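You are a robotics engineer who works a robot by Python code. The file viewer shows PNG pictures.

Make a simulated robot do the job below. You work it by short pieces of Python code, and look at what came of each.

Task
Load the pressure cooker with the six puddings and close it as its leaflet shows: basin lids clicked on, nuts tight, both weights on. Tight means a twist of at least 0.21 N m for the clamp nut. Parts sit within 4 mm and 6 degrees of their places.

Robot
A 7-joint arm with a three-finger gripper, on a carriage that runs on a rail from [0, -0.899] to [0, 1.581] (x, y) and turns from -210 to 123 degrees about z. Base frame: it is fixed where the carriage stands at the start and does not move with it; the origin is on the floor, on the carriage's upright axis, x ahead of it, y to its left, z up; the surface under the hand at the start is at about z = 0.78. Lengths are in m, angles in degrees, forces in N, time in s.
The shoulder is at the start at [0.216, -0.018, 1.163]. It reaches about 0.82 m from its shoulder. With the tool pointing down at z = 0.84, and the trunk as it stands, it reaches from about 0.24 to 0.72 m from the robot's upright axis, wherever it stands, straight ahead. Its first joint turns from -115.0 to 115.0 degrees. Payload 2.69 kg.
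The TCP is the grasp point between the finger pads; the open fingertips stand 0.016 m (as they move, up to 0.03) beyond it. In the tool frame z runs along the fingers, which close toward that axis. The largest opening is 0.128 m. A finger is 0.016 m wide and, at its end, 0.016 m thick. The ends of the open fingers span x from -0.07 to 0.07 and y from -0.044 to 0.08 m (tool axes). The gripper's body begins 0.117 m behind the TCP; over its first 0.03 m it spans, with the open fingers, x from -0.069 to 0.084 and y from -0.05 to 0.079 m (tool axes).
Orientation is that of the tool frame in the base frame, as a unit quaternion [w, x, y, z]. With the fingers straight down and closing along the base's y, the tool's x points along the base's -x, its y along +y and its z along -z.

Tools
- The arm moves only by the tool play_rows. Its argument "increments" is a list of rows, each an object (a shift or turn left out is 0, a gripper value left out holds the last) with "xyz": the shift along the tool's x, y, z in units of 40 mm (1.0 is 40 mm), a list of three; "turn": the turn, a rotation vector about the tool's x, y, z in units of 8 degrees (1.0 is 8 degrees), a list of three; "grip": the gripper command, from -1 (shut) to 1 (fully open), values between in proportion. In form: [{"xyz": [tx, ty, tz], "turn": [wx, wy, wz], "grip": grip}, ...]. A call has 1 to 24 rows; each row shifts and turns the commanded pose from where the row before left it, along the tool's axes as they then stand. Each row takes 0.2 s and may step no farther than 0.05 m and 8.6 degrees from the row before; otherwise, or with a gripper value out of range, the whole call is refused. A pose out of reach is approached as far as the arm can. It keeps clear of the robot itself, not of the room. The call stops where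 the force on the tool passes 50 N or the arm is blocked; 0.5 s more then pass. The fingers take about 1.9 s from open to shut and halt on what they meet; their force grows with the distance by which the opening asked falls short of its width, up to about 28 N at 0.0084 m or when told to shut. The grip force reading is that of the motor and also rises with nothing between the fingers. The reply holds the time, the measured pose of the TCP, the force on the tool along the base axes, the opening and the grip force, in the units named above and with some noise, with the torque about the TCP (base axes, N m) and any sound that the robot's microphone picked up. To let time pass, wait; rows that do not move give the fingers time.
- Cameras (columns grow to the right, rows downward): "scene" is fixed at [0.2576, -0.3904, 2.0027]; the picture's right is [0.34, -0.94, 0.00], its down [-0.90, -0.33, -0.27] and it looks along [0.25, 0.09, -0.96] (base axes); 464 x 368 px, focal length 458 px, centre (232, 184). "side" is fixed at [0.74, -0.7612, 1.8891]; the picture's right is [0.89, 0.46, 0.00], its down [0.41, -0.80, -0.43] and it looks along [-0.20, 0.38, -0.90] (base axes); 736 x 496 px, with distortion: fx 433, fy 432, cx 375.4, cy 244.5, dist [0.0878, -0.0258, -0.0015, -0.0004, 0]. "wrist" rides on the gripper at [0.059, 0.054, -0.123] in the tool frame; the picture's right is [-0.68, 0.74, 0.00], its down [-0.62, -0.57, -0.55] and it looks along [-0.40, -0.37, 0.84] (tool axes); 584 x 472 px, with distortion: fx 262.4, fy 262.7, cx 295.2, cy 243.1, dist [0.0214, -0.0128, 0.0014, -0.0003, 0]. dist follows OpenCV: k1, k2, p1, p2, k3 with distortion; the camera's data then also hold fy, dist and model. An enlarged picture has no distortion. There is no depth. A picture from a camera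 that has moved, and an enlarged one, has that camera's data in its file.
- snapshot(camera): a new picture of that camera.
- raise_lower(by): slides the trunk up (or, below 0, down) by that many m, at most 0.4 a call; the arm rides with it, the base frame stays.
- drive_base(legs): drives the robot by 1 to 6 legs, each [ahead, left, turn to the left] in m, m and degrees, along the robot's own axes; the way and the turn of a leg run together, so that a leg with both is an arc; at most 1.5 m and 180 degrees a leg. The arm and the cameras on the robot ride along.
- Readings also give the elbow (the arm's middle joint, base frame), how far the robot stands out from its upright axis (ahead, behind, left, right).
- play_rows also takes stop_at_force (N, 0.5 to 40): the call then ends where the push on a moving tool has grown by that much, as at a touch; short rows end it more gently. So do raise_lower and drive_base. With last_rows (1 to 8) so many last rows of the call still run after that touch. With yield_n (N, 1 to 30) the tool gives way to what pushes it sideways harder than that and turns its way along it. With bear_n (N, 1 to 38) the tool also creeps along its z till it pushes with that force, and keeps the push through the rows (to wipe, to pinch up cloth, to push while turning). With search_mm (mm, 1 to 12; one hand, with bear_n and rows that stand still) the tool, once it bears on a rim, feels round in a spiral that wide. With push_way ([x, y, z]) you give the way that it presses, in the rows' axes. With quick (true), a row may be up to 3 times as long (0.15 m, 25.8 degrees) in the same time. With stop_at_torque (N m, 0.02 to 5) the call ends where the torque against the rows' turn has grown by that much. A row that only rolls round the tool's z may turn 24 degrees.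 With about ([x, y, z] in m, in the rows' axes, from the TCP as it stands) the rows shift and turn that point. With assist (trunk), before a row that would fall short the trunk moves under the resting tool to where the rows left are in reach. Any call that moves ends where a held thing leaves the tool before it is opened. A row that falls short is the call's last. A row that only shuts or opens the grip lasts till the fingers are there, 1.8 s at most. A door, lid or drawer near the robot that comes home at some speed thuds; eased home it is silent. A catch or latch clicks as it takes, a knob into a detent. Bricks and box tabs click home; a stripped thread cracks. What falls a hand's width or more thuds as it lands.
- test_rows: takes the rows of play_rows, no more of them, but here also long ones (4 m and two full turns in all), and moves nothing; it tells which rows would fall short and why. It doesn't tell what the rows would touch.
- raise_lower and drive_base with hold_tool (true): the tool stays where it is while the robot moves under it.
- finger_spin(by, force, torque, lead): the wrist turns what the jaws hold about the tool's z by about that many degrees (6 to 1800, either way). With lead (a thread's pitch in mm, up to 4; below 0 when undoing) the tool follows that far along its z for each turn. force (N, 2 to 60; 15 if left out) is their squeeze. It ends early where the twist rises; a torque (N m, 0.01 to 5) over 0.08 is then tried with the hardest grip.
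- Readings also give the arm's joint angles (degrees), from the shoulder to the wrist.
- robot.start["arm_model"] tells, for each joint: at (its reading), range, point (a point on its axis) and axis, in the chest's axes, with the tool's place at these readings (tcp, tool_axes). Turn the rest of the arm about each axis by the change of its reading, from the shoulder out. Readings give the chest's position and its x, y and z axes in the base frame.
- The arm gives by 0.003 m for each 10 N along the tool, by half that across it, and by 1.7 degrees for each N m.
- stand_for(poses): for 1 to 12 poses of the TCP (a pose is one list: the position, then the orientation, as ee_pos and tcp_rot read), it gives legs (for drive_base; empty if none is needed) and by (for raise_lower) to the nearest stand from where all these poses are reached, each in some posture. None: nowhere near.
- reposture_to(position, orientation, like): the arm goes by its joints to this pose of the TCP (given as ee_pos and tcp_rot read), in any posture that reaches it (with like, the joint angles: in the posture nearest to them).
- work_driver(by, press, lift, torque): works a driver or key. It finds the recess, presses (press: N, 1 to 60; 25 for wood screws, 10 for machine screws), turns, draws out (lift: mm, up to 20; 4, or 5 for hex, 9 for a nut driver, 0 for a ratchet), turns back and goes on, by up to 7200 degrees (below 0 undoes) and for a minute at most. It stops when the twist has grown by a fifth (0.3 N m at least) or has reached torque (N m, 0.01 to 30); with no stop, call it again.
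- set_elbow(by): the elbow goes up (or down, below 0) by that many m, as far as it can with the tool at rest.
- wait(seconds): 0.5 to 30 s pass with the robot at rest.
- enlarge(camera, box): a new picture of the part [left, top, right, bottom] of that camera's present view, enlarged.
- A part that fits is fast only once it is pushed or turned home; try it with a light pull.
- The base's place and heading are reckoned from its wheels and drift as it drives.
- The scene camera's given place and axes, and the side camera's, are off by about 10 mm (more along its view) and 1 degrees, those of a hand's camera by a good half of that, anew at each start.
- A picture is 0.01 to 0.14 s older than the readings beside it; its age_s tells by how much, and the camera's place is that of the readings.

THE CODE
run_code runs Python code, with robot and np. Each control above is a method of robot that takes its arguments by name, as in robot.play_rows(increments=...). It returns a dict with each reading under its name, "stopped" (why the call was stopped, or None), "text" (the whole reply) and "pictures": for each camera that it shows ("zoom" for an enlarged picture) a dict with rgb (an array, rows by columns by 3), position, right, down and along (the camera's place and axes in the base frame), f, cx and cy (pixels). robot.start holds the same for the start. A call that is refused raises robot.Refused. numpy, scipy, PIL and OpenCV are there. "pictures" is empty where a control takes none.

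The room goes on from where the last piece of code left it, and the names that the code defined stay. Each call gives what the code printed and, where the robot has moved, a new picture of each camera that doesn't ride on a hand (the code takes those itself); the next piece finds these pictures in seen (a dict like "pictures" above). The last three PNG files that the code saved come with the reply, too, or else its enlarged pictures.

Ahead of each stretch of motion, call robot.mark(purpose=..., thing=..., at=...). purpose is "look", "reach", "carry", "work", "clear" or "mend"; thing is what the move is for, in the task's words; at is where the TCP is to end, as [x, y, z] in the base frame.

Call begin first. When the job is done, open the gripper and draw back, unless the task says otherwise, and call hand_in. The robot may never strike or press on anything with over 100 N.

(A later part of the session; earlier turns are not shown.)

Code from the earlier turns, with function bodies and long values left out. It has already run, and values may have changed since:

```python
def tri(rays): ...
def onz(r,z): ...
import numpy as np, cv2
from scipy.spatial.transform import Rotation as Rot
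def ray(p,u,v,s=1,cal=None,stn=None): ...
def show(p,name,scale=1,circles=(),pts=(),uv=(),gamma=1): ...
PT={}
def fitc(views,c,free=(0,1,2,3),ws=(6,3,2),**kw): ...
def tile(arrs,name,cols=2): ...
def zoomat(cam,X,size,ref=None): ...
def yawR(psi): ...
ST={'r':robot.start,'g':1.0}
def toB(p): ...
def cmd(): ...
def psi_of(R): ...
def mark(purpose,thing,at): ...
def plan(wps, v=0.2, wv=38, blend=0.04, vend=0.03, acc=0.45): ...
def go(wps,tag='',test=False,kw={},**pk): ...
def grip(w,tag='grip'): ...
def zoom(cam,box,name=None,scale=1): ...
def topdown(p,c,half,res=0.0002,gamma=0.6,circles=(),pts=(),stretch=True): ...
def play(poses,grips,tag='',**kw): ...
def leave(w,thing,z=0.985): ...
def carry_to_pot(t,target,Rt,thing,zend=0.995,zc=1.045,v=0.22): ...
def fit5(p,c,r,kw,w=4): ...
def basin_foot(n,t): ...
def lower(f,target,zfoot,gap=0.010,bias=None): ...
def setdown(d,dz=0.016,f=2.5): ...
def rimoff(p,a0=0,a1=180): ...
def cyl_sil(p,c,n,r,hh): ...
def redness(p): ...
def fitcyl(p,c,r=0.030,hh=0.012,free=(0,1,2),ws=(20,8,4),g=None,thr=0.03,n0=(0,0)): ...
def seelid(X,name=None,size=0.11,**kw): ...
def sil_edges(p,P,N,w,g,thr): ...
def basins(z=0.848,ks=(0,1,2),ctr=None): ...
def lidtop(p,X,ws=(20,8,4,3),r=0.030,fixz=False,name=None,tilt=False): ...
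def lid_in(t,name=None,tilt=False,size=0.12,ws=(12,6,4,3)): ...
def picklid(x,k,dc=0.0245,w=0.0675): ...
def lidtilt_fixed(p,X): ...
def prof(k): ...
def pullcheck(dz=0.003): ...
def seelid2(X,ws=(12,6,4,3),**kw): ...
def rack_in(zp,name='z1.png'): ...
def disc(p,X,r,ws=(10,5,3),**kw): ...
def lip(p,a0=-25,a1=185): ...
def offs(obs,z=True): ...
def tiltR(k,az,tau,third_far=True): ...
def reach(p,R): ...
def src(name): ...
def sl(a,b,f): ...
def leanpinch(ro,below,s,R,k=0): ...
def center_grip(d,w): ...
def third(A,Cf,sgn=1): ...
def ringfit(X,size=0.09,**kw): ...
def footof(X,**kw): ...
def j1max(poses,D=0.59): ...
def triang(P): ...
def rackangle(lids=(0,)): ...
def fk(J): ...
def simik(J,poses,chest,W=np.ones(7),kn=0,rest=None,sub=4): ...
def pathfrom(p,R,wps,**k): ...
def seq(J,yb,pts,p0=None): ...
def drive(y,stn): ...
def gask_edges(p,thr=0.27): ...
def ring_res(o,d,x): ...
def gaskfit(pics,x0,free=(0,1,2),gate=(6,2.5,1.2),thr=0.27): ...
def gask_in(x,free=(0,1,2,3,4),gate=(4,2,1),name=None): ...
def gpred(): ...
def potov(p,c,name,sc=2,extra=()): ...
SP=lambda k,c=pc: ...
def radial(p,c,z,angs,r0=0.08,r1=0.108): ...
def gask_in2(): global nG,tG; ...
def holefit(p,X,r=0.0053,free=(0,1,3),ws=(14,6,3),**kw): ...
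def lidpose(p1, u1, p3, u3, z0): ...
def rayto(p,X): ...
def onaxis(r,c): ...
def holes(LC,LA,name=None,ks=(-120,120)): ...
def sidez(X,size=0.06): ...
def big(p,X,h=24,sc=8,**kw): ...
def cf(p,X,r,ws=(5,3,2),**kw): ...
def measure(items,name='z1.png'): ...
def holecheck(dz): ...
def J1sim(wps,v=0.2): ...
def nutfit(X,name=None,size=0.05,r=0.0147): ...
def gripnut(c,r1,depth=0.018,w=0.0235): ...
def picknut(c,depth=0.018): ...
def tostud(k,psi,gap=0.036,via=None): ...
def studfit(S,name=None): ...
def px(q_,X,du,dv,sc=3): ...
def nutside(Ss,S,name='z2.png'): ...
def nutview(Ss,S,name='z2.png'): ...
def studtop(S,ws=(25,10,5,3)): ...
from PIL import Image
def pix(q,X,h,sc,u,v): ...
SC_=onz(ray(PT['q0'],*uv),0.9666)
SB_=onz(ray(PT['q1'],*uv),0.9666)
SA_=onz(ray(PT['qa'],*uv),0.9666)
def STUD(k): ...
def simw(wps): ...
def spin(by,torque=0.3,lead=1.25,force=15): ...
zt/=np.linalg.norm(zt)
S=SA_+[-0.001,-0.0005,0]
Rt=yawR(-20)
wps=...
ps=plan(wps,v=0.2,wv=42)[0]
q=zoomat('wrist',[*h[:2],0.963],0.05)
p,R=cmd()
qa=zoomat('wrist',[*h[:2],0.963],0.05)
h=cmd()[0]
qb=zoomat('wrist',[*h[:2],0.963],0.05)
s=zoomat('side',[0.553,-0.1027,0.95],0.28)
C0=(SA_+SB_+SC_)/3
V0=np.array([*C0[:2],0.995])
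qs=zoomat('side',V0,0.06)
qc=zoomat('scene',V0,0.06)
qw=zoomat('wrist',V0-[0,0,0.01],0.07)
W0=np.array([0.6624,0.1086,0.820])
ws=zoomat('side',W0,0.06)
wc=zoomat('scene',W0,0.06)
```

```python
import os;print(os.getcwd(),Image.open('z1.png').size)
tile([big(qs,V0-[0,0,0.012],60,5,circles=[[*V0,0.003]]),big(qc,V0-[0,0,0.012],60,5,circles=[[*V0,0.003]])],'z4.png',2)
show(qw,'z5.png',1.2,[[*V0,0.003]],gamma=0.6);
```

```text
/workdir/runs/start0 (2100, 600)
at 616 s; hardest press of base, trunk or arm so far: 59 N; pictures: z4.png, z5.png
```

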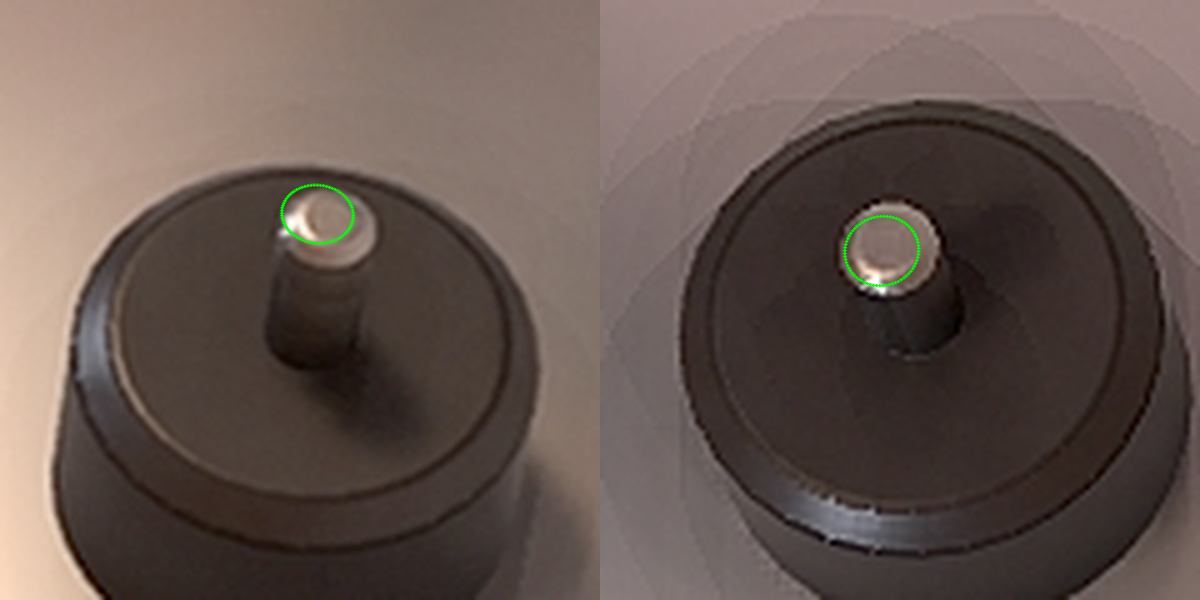

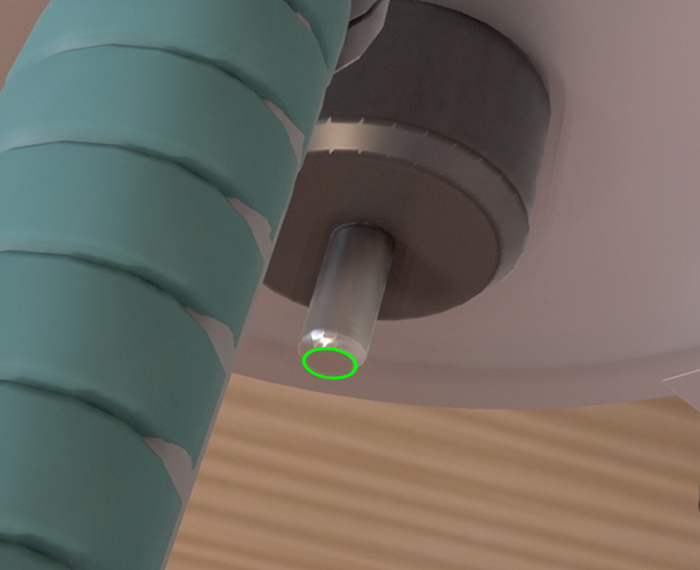

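```python
X0=V0-[0,0,0.012]
rs=ray(qs,*pix(qs,X0,60,5,329,214));rc=ray(qc,*pix(qc,X0,60,5,285,243));rw=ray(qw,331,362,1.2)
print(tri([rs,rc]),tri([rs,rw]));Vt=tri([rs,rc,rw])[0];Vs=onz(rs,Vt[2]);print(Vt,Vs)
zk=onaxis(ray(qs,*pix(qs,X0,60,5,314,331)),Vs);print('knob top',zk)
X1=W0-[0,0,0.018];rt=ray(ws,*pix(ws,X1,60,5,348,190));Wt=onz(rt,0.820);print(Wt,onaxis(ray(ws,*pix(ws,X1,60,5,272,402)),Wt))
p,R=cmd();zt=np.array([0.0,-0.002,-1]);zt/=np.linalg.norm(zt)
ST['cmd']=(ST['cmd'][0],Rot.from_rotvec(np.cross([0,0,-1],zt))*yawR(psi_of(R)));p,R=cmd()
Wt=Wt+[-0.001,0,0];g=Wt+[0,0,0.010];hov=g+[0,0,0.04];Rt=yawR(30);mark('reach','steel weight',g)
wps=[dict(p=p+[0,0,0.04],b=0.016,v=0.12),dict(p=[0.64,0.088,1.0],R=sl(R,Rt,0.55),b=0.05),dict(p=hov+[0,0,0.04],R=Rt,b=0.03,w=0.032),dict(p=hov)]
ps=plan(wps,v=0.2)[0]
print([ (np.round(np.linalg.norm((a-SA_)[:2]),3).item(),round(a[2].item(),3)) for a,b in ps])
assert J1sim(wps)<86
```

```text
(array([ 0.55387474, -0.1040282 ,  0.9951432 ]), [np.float64(0.00021918924630941606), np.float64(0.00021918924630941165)]) (array([ 0.55354294, -0.10377433,  0.99497763]), [np.float64(0.00041772132199557996), np.float64(0.0004177213219955407)])
[ 0.55363734 -0.10398199  0.99497876] [ 0.55395383 -0.10369487  0.99497876]
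knob top (np.float64(0.9787048507668399), np.float64(0.00043560954422975436))
[0.66282289 0.10941267 0.82      ] (np.float64(0.7843540091364809), np.float64(3.373628594017253e-05))
[(0.001, 0.993), (0.005, 1.013), (0.033, 1.011), (0.063, 1.007), (0.091, 0.999), (0.112, 0.983), (0.127, 0.958), (0.137, 0.928), (0.143, 0.9), (0.143, 0.88), (0.143, 0.87)]
  J end [-25.  -4.  81.  29. -24.  83. -26.] J1max -22.0 J2min -5.0
at 616 s; hardest press of base, trunk or arm so far: 59 N; pictures: none, as the robot has not moved
```

```python
go(wps+[dict(p=g)],test=True,v=0.2)
J1sim(wps+[dict(p=g)])
print(ST['r']['chest position'],ST['r']['trunk travel left (down, up)'])
print(robot.stand_for(poses=[[*toB(g),*np.roll(Rt.as_quat(),1)]])['text'])
```

```text
12 rows; every row is in reach
  J end [-27.  -1.  90.  19. -24.  84. -27.] J1max -22.0 J2min -5.0
[0.0, -0.2006, 1.1893] [-0.806, 0.184]
legs: [[0.0022, 0.2157, 0.0]]
by: 0.0
at 616 s; hardest press of base, trunk or arm so far: 59 N; pictures: scene, side
```

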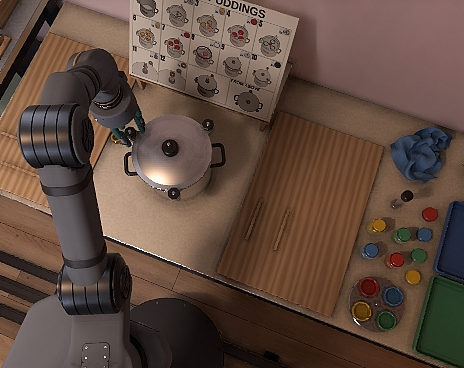

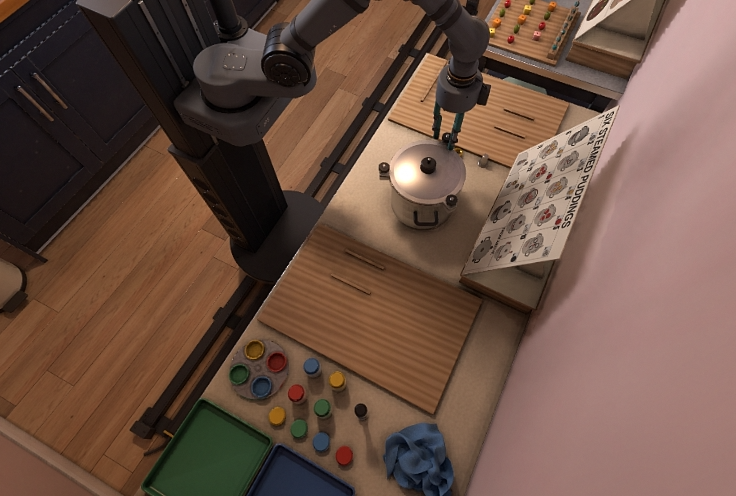

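```python
go(wps,v=0.2)
q=zoomat('wrist',Wt-[0,0,0.01],0.06);ST['last']=q
show(q,'z1.png',1.5,[[*Wt,0.0063],[*Wt[:2],0.7855,0.016]],gamma=0.6);
```

```text
t=618.4 p=[0.6613 0.1082 0.8703] cmd=[0.6618 0.1094 0.87  ] psi=30.0 z=[ 0.  0. -1.] F=[-0.9, 0.1, -0.4] T=[-0.03, 0.01, -0.01] w=0.0316 gf=0.0 J=[-24  -4  81  30 -24  82 -25] hardest press of base, trunk or arm so far: 59 N | stops so far: 1
at 618 s; hardest press of base, trunk or arm so far: 59 N; pictures: scene, side, z1.png
```

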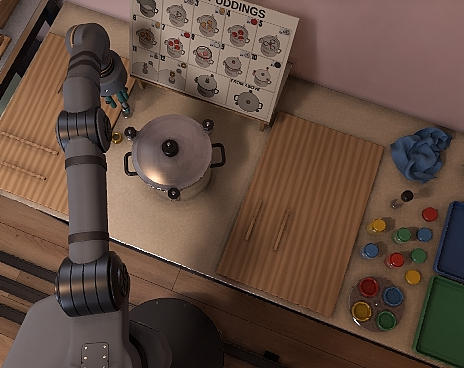

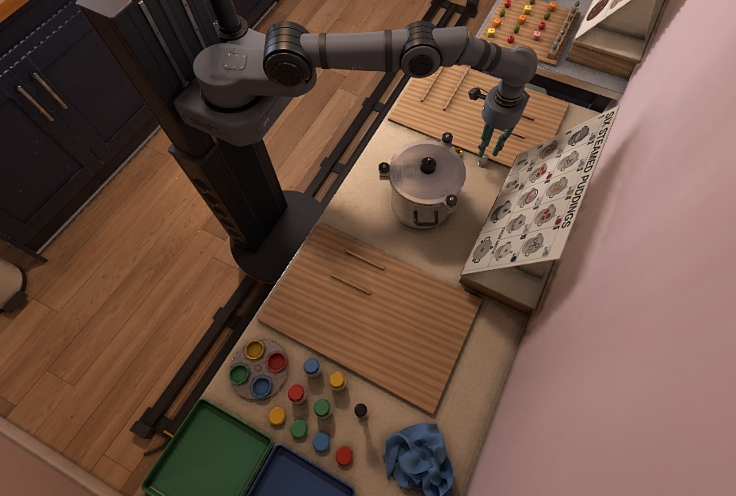

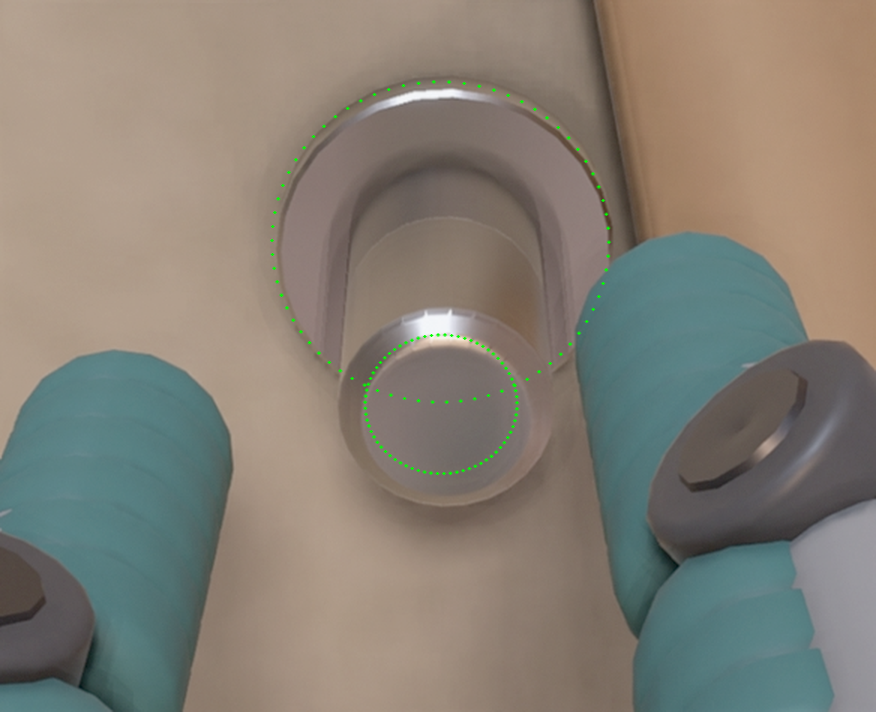

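```python
g=g+[0.0007,0.0002,0]
go([dict(p=g+[0,0,0.02],b=0.005),dict(p=g,w=0.028)],v=0.09)
h=cmd()[0];q=zoomat('wrist',h-[0,0,0.02],0.06);ST['last']=q
c,e,E=fitc([(q,)],[*h[:2],0.8185,0.0088],free=(0,1),ws=(16,8,4));print(c,e,c[:2]-h[:2])
a=show(q,None,1.2,[c,[*h[:2],0.7855,0.016]],gamma=0.6)
Image.fromarray(a).save('z1.png')
```

```text
t=619.5 p=[0.6607 0.1095 0.8312] cmd=[0.6625 0.1096 0.83  ] psi=30.0 z=[ 0.  0. -1.] F=[-0.1, -0.6, 0.3] T=[0.03, 0.0, -0.01] w=0.0278 gf=0.0 J=[-28   2  90  20 -24  84 -27] hardest press of base, trunk or arm so far: 59 N | stops so far: 1
[0.66423006 0.10937453 0.8185     0.0088    ] 0.19250524194402202 [ 0.00170717 -0.00023814]
at 619 s; hardest press of base, trunk or arm so far: 59 N; pictures: scene, side, z1.png
```

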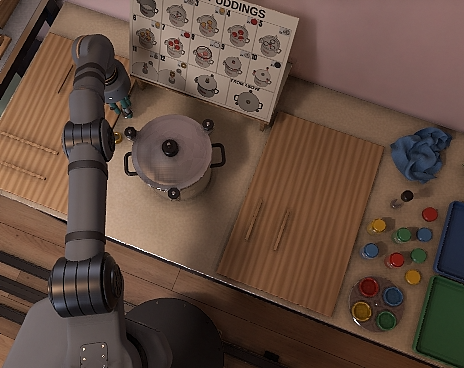

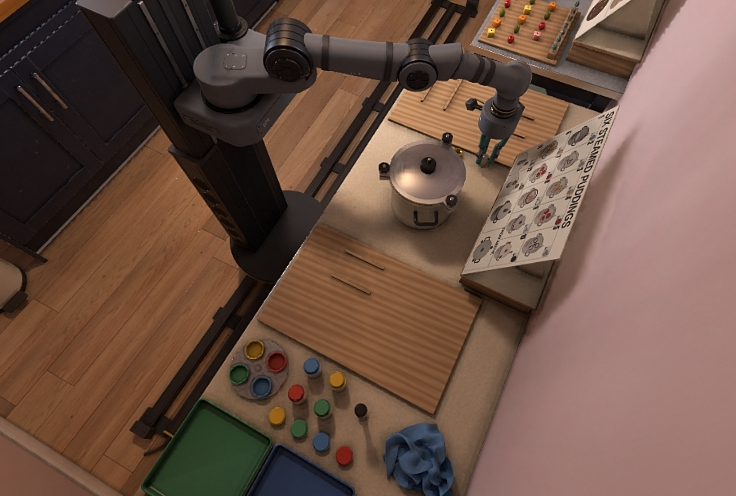

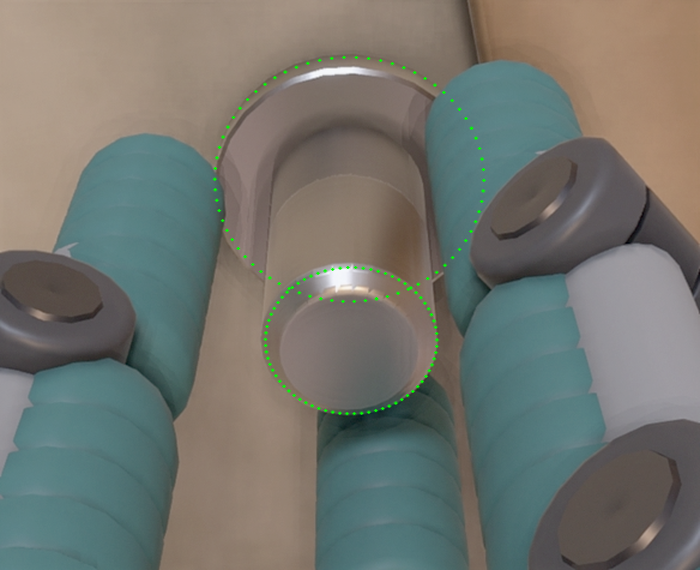

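```python
center_grip(np.array([0.0015,0,0]),0.0132)
h=cmd()[0];q=zoomat('wrist',h-[0,0,0.02],0.06);ST['last']=q;PT['wgrip']=q
c,e,E=fitc([(q,)],[*h[:2],0.8185,0.0088],free=(0,1),ws=(16,8,4));print(c,e,c[:2]-h[:2],onaxis(rayto(q,c),h))
a=show(q,None,1.2,[c,[*h[:2],0.7845,0.016]],gamma=0.6)
s=zoomat('side',Wt,0.06)
tile([a,big(s,Wt-[0,0,0.015],70,4)],'z1.png')
```

```text
t=620.1 p=[0.6608 0.1087 0.8302] cmd=[0.664  0.1096 0.83  ] psi=30.0 z=[ 0.002  0.001 -1.   ] F=[-0.5, -0.4, 0.8] T=[0.03, -0.01, 0.01] w=0.0278 gf=0.0 J=[-28   2  90  19 -24  84 -28] hardest press of base, trunk or arm so far: 59 N | stops so far: 1
grip t=621.4 p=[0.6608 0.1087 0.8301] cmd=[0.664  0.1096 0.83  ] psi=30.0 z=[ 0.002  0.001 -1.   ] F=[0.3, -0.1, 0.0] T=[-0.02, -0.03, 0.01] w=0.0177 gf=10.4 J=[-28   2  90  19 -24  84 -28] mean force: [-0.15, 0.25, 0.0] | hardest press of base, trunk or arm so far: 59 N | stops so far: 1
[0.66381881 0.10899882 0.8185     0.0088    ] 0.25788390023438224 [-0.00020408 -0.00061385] (np.float64(0.8183879775610134), np.float64(0.0006433523345564992))
at 621 s; hardest press of base, trunk or arm so far: 59 N; pictures: scene, side, z1.png
```

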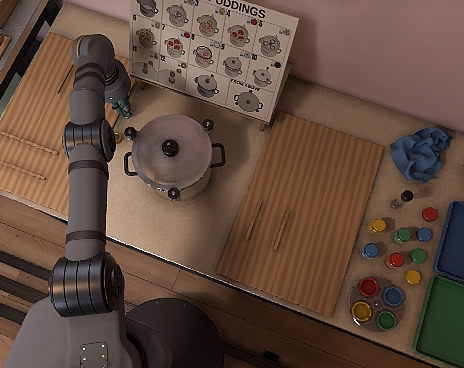

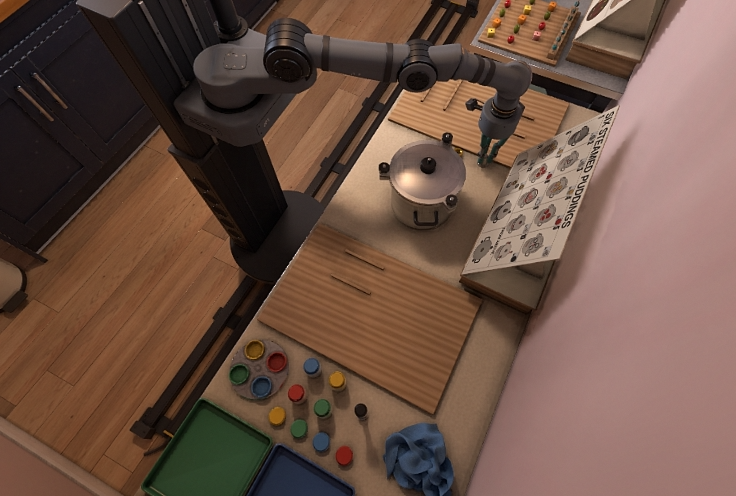

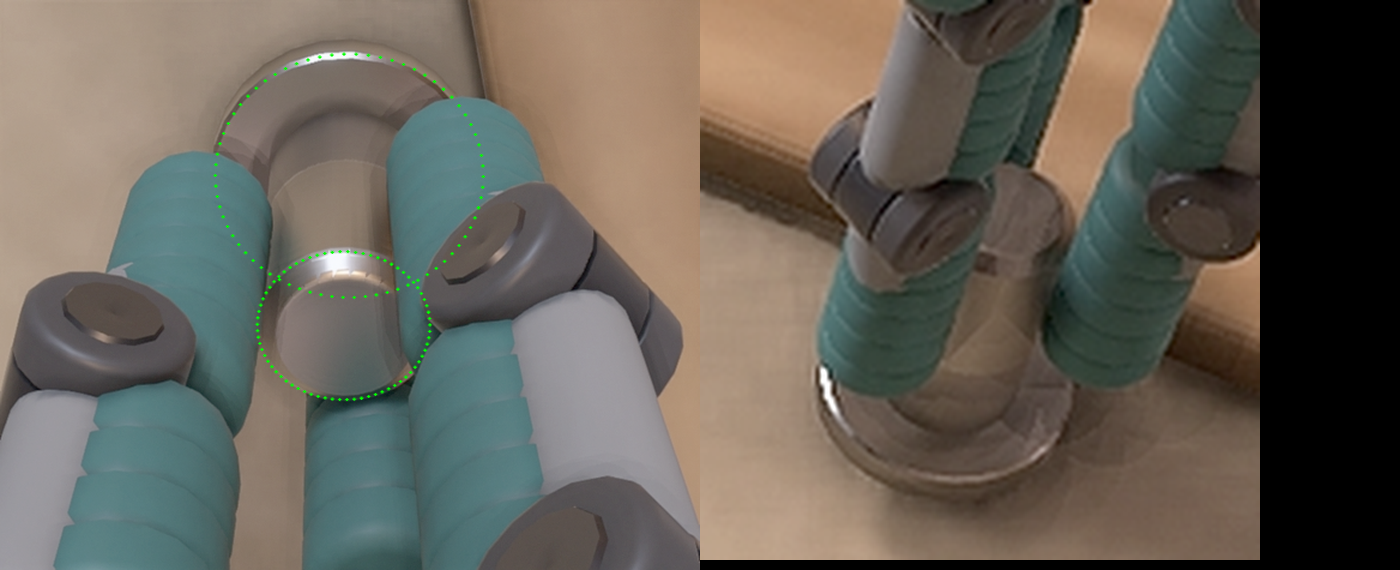

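```python
p,R=cmd();V=Vt+[-0.0005,0,0];zW=0.049;zc=V[2]+zW+0.032;mark('carry','steel weight',[*V[:2],0.9787+zW])
wps=[dict(p=p+[-0.002,0,0.04],b=0.02,v=0.10),dict(p=[0.635,0.07,1.085],b=0.09),dict(p=[*V[:2],zc+0.016],b=0.016),dict(p=[*V[:2],zc])]
ps=plan(wps,v=0.2)[0]
print([ (np.round(np.linalg.norm((a-SA_)[:2]),3).item(),round(a[2].item(),3)) for a,b in ps])
assert J1sim(wps)<86
go(wps,v=0.2)
h=cmd()[0]
q=zoomat('wrist',V-[0,0,0.005],0.075);ST['last']=q
show(q,'z1.png',1.5,[[*V,0.003],[*V[:2],0.9787,0.0167],[*h[:2],h[2]-0.0455,0.016]],gamma=0.5)
s=zoomat('side',V+[0,0,0.03],0.06);PT['s']=s
Image.fromarray(big(s,V+[0,0,0.025],110,4,circles=[[*Vs,0.003],[*h[:2],h[2]-0.0455,0.016]])).save('z2.png')
```

```text
[(0.144, 0.847), (0.143, 0.867), (0.139, 0.892), (0.13, 0.93), (0.122, 0.968), (0.114, 1.006), (0.099, 1.042), (0.075, 1.07), (0.05, 1.085), (0.045, 1.089), (0.069, 1.09), (0.096, 1.091), (0.114, 1.087), (0.114, 1.076)]
  J end [-13.   2.  19. 102. -19.  69. -38.] J1max -12.0 J2min -2.0
 t=624.6 p=[ 0.5521 -0.1027  1.0759] cmd=[ 0.5531 -0.104   1.076 ] psi=30.1 z=[ 0.  0. -1.] F=[-0.7, 0.8, -0.5] T=[-0.03, 0.0, 0.01] w=0.0177 gf=10.3 J=[-50  54  29  87 -21  76 -55] hardest press of base, trunk or arm so far: 59 N | stops so far: 1
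at 625 s; hardest press of base, trunk or arm so far: 59 N; pictures: scene, side, z1.png, z2.png
```

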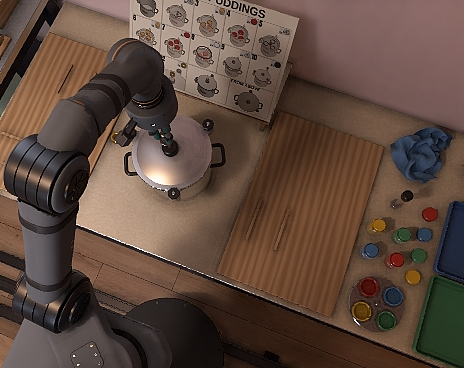

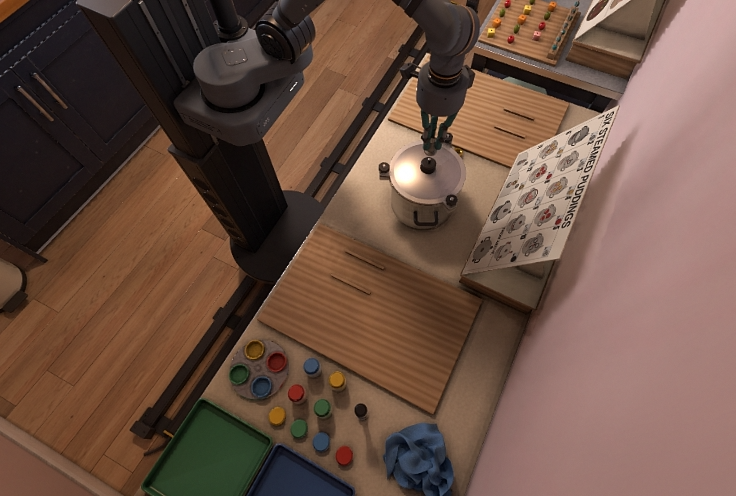

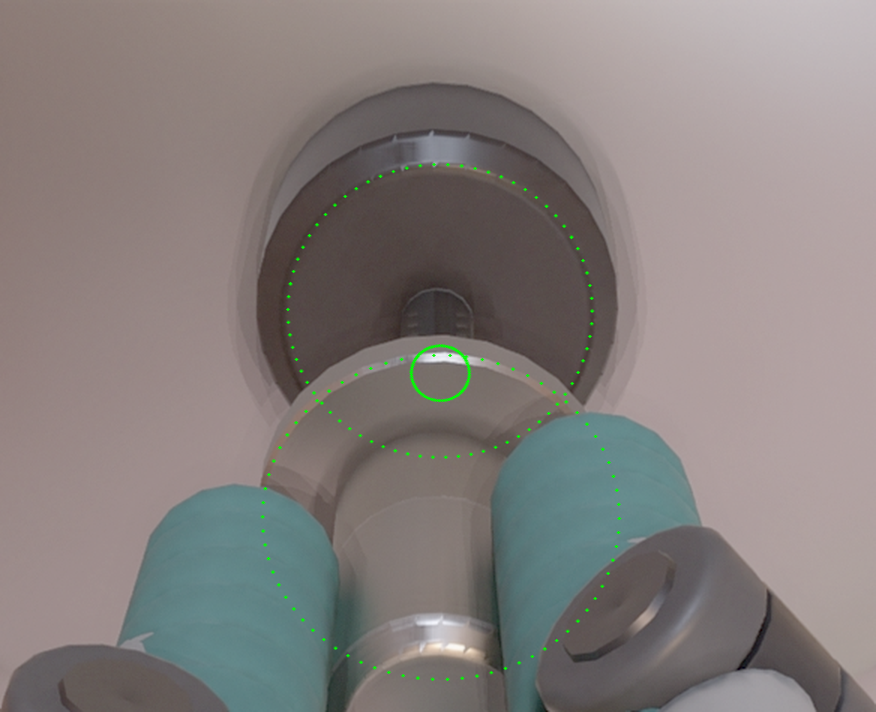

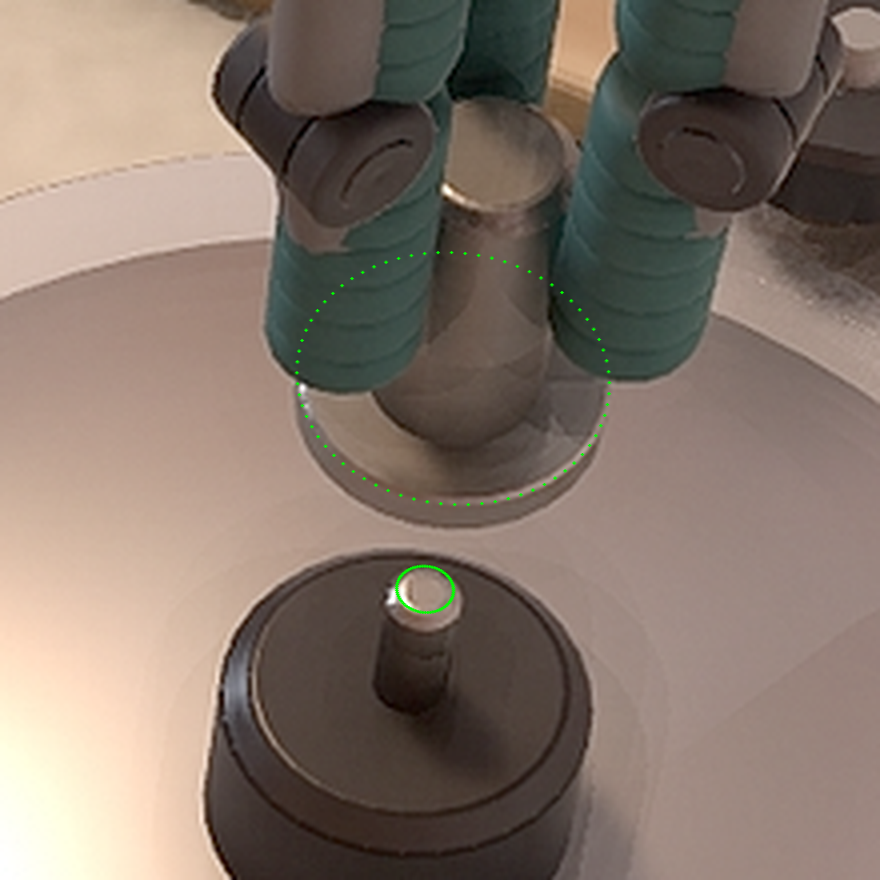

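```python
p,R=cmd();V=np.array([p[0]+0.0008,p[1],V[2]])
go([dict(p=[*V[:2],p[2]-0.015],b=0.005),dict(p=[*V[:2],V[2]+zW+0.004])],v=0.08)
h=cmd()[0]
q=zoomat('wrist',V-[0,0,0.005],0.075);ST['last']=q
c,e,E=fitc([(q,)],[*V[:2],0.9762,0.020],free=(0,1),ws=(10,5,3));print(c,e,c[:2]-h[:2])
show(q,'z1.png',1.5,[[*V[:2],0.9787,0.0165],[*h[:2],h[2]-0.0455,0.016]],gamma=0.5)
s=zoomat('side',V+[0,0,0.01],0.06);PT['s']=s
Image.fromarray(big(s,V+[0,0,0.005],88,5,circles=[[*Vs,0.003],[*Vs[:2],h[2]-0.0455,0.016]])).save('z2.png')
```

```text
t=625.6 p=[ 0.5532 -0.1026  1.0475] cmd=[ 0.5539 -0.104   1.048 ] psi=30.0 z=[ 0.001  0.002 -1.   ] F=[0.1, -0.4, -0.7] T=[-0.04, 0.0, 0.02] w=0.0177 gf=10.2 J=[-52  57  31  88 -20  71 -54] hardest press of base, trunk or arm so far: 59 N | stops so far: 1
[ 0.55296683 -0.10520404  0.9762      0.02      ] 0.03725901005521837 [-0.00097051 -0.00122204]
at 626 s; hardest press of base, trunk or arm so far: 59 N; pictures: scene, side, z1.png, z2.png
```

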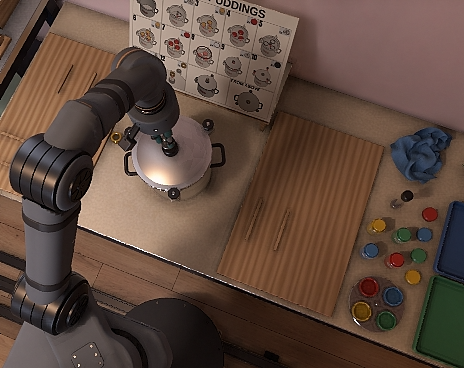

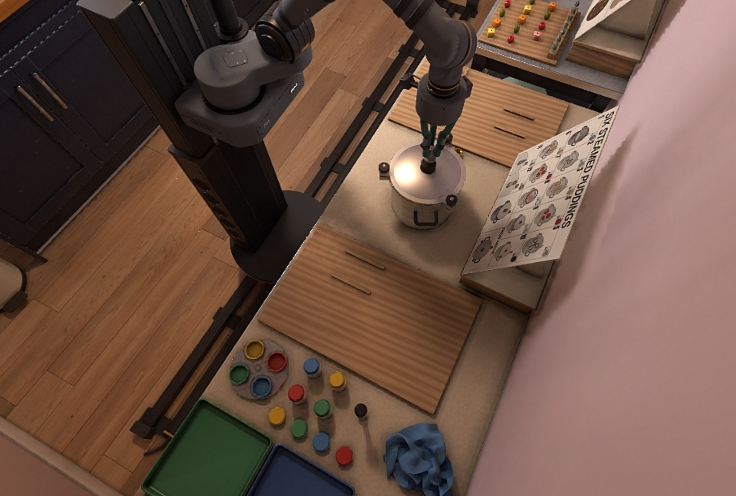

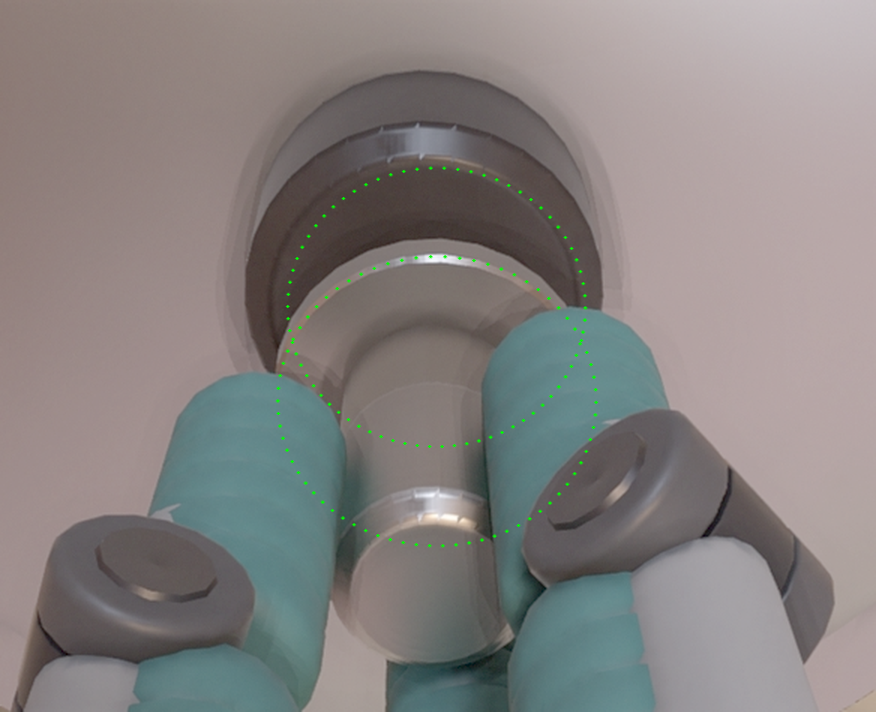

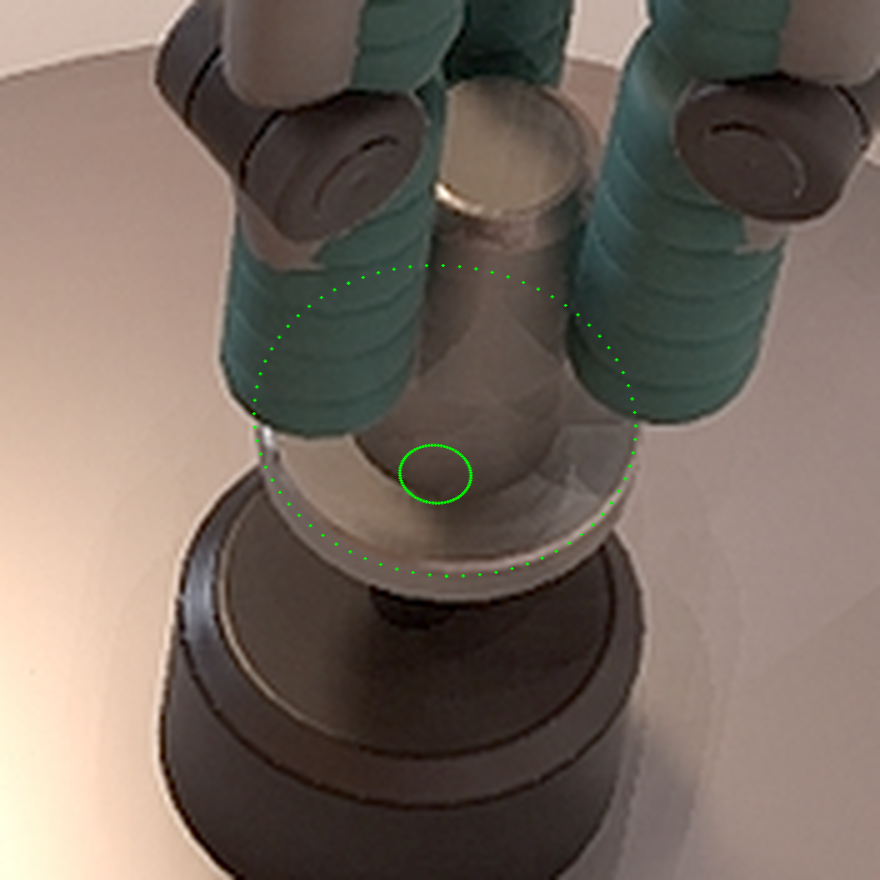

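```python
p,R=cmd();d=np.array([-0.0005,-0.0008,0])
poses=[(p+d+[0,0,-0.001-0.002*i],R) for i in range(14)]
r=play(poses,[None]*14,'touch',stop_at_force=2.5)
h=cmd()[0]
q=zoomat('wrist',V-[0,0,0.005],0.075);ST['last']=q
show(q,'z1.png',1.5,[[*h[:2],0.9787,0.0165],[*h[:2],h[2]-0.0455,0.016]],gamma=0.5)
s=zoomat('side',V+[0,0,0.0],0.06);PT['s']=s
Image.fromarray(big(s,V+[0,0,-0.005],88,5,circles=[[*Vs[:2],h[2]-0.0455,0.016]])).save('z2.png')
```

```text
touch t=628.6 p=[ 0.5524 -0.1034  1.0294] cmd=[ 0.5534 -0.1048  1.0299] psi=30.0 z=[ 0.001  0.002 -1.   ] F=[0.7, -0.1, 0.5] T=[0.03, 0.01, 0.01] w=0.0177 gf=10.5 J=[-53  58  33  90 -18  67 -52] hardest press of base, trunk or arm so far: 59 N | stops so far: 1 | stopped in row 12: the force on the tool changed by as much as was asked; the commanded pose now lies on the row's line, as far along as the tool got
at 629 s; hardest press of base, trunk or arm so far: 59 N; pictures: scene, side, z1.png, z2.png
```

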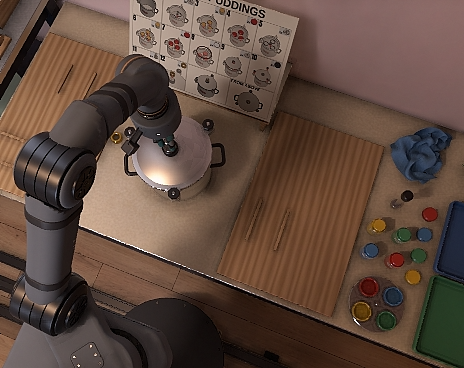

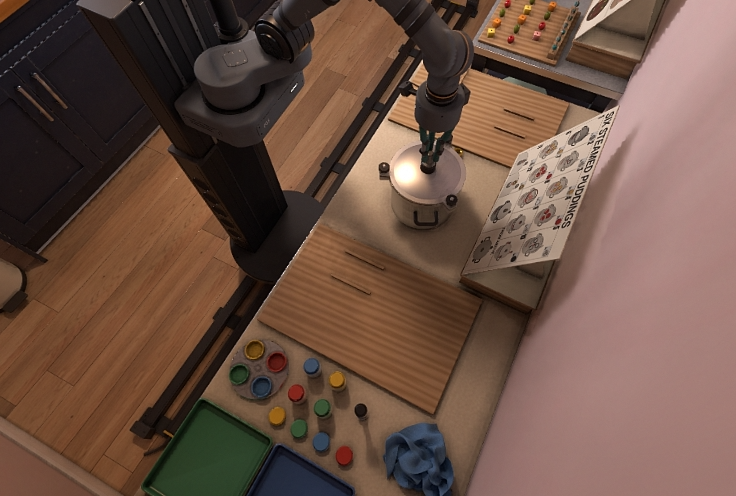

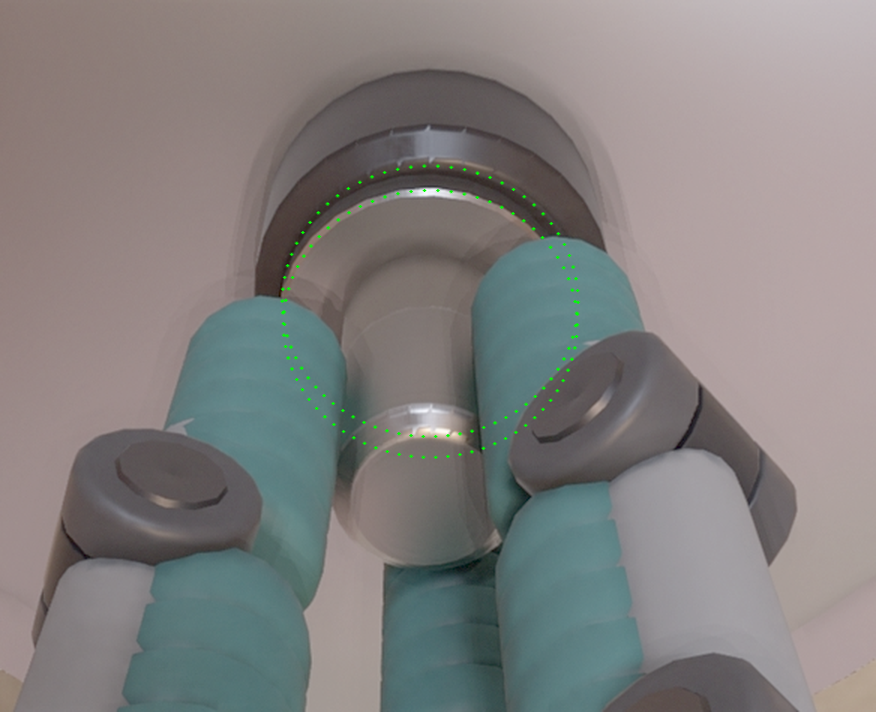

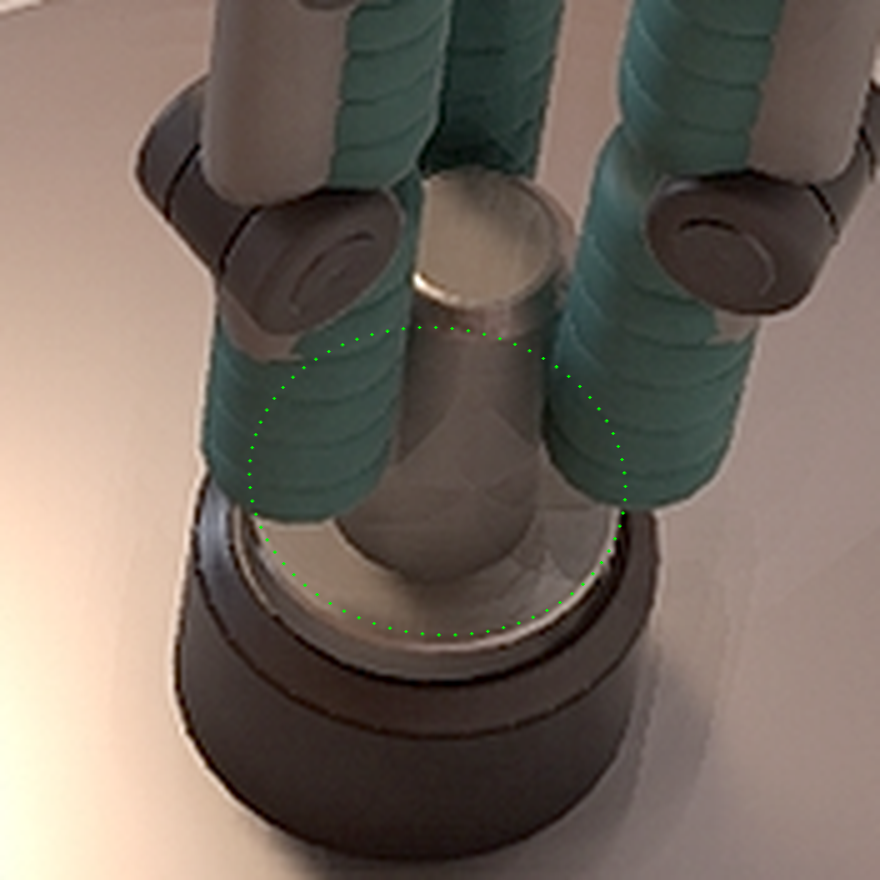

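```python
G0=np.array([0.5782,0.1036,0.7984]);a=zoomat('side',G0,0.06);b=zoomat('scene',G0,0.06);PT['ga'],PT['gb']=a,b
cs=[[*G0,0.0155],[*G0,0.0095]]
tile([big(a,G0-[0,0,0.005],50,6,circles=cs),big(b,G0-[0,0,0.005],50,6,circles=cs)],'z1.png')
p,R=cmd();Rt=yawR(60);g=G0+[-0.0005,0,0.019];hov=g+[0,0,0.04]
wps=[dict(p=p+[0,0,0.038],b=0.012,v=0.10),dict(p=[0.572,0.06,1.06],R=sl(R,Rt,0.7),b=0.07,w=0.039),dict(p=hov+[0,0,0.09],R=Rt,b=0.05),dict(p=hov)]
ps=plan(wps,v=0.2)[0]
print([ (np.round(a[1]-SA_[1],3).item(),round(a[2].item(),3)) for a,b in ps])
J1sim(wps+[dict(p=g)]);go(wps+[dict(p=g)],test=True)
```

```text
[(-0.115, 1.046), (-0.111, 1.065), (-0.084, 1.066), (-0.046, 1.065), (-0.008, 1.063), (0.029, 1.054), (0.058, 1.029), (0.075, 0.995), (0.087, 0.958), (0.093, 0.92), (0.094, 0.889), (0.094, 0.868), (0.094, 0.857)]
  J end [-58.  37.  71.  66. -13.  50. -52.] J1max -51.0 J2min 36.0
14 rows; every row is in reach
at 629 s; hardest press of base, trunk or arm so far: 59 N; pictures: scene, side, z1.png
```

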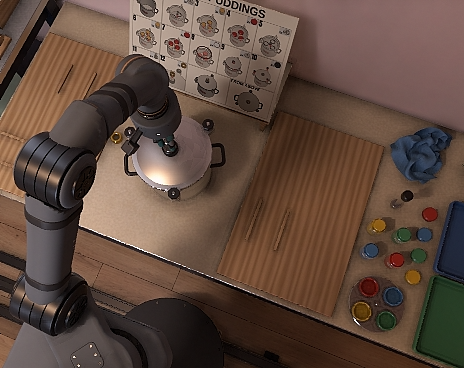

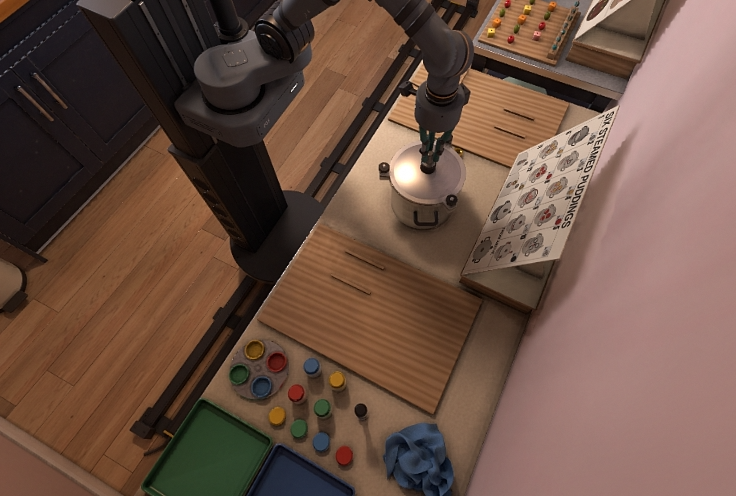

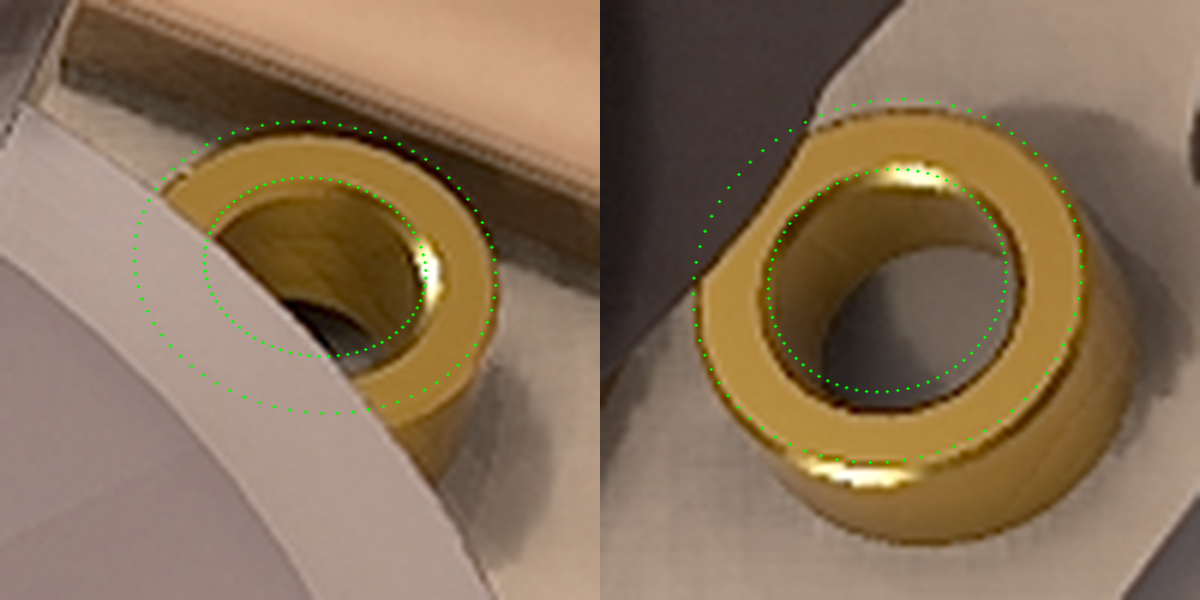

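```python
mark('clear','steel weight',p+[0,0,0.038]);grip(0.032)
mark('reach','brass ring weight',g);go(wps,v=0.2)
G0=G0+[0,-0.0005,-0.001]
q=zoomat('wrist',G0,0.06);ST['last']=q
c,e,E=fitc([(q,)],[*G0,0.0107],free=(0,1),ws=(25,10));c,e,E=fitc([(q,)],c,free=(0,1,3),ws=(6,4));print(c,e,c[:3]-cmd()[0])
show(q,'z1.png',1.5,[c,[*c[:2],c[2]-0.001,0.016]],gamma=0.6)
s=zoomat('side',V,0.06);PT['s']=s
Image.fromarray(big(s,V,110,4,circles=[[*Vs[:2],1.019,0.0065],[*Vs[:2],0.983,0.016]])).save('z2.png')
```

```text
grip t=629.3 p=[ 0.5524 -0.1035  1.0294] cmd=[ 0.5534 -0.1048  1.0299] psi=30.0 z=[ 0.001  0.002 -1.   ] F=[0.0, -0.4, 0.1] T=[-0.02, 0.0, 0.01] w=0.032 gf=0.0 J=[-53  58  33  90 -18  67 -52] mean force: [-0.08, 0.35, -0.17] | hardest press of base, trunk or arm so far: 59 N | stops so far: 1
 t=632.3 p=[0.5781 0.1044 0.8566] cmd=[0.5777 0.1036 0.8574] psi=59.9 z=[-0.001 -0.005 -1.   ] F=[0.8, -0.6, 0.8] T=[0.0, 0.01, 0.0] w=0.0388 gf=0.0 J=[-57  35  65  69 -14  53 -52] hardest press of base, trunk or arm so far: 59 N | stops so far: 1
[0.57740315 0.10370109 0.7974     0.01076084] 0.0168288448006617 [-0.00029685  0.00010109 -0.06      ]
at 632 s; hardest press of base, trunk or arm so far: 59 N; pictures: scene, side, z1.png, z2.png
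```

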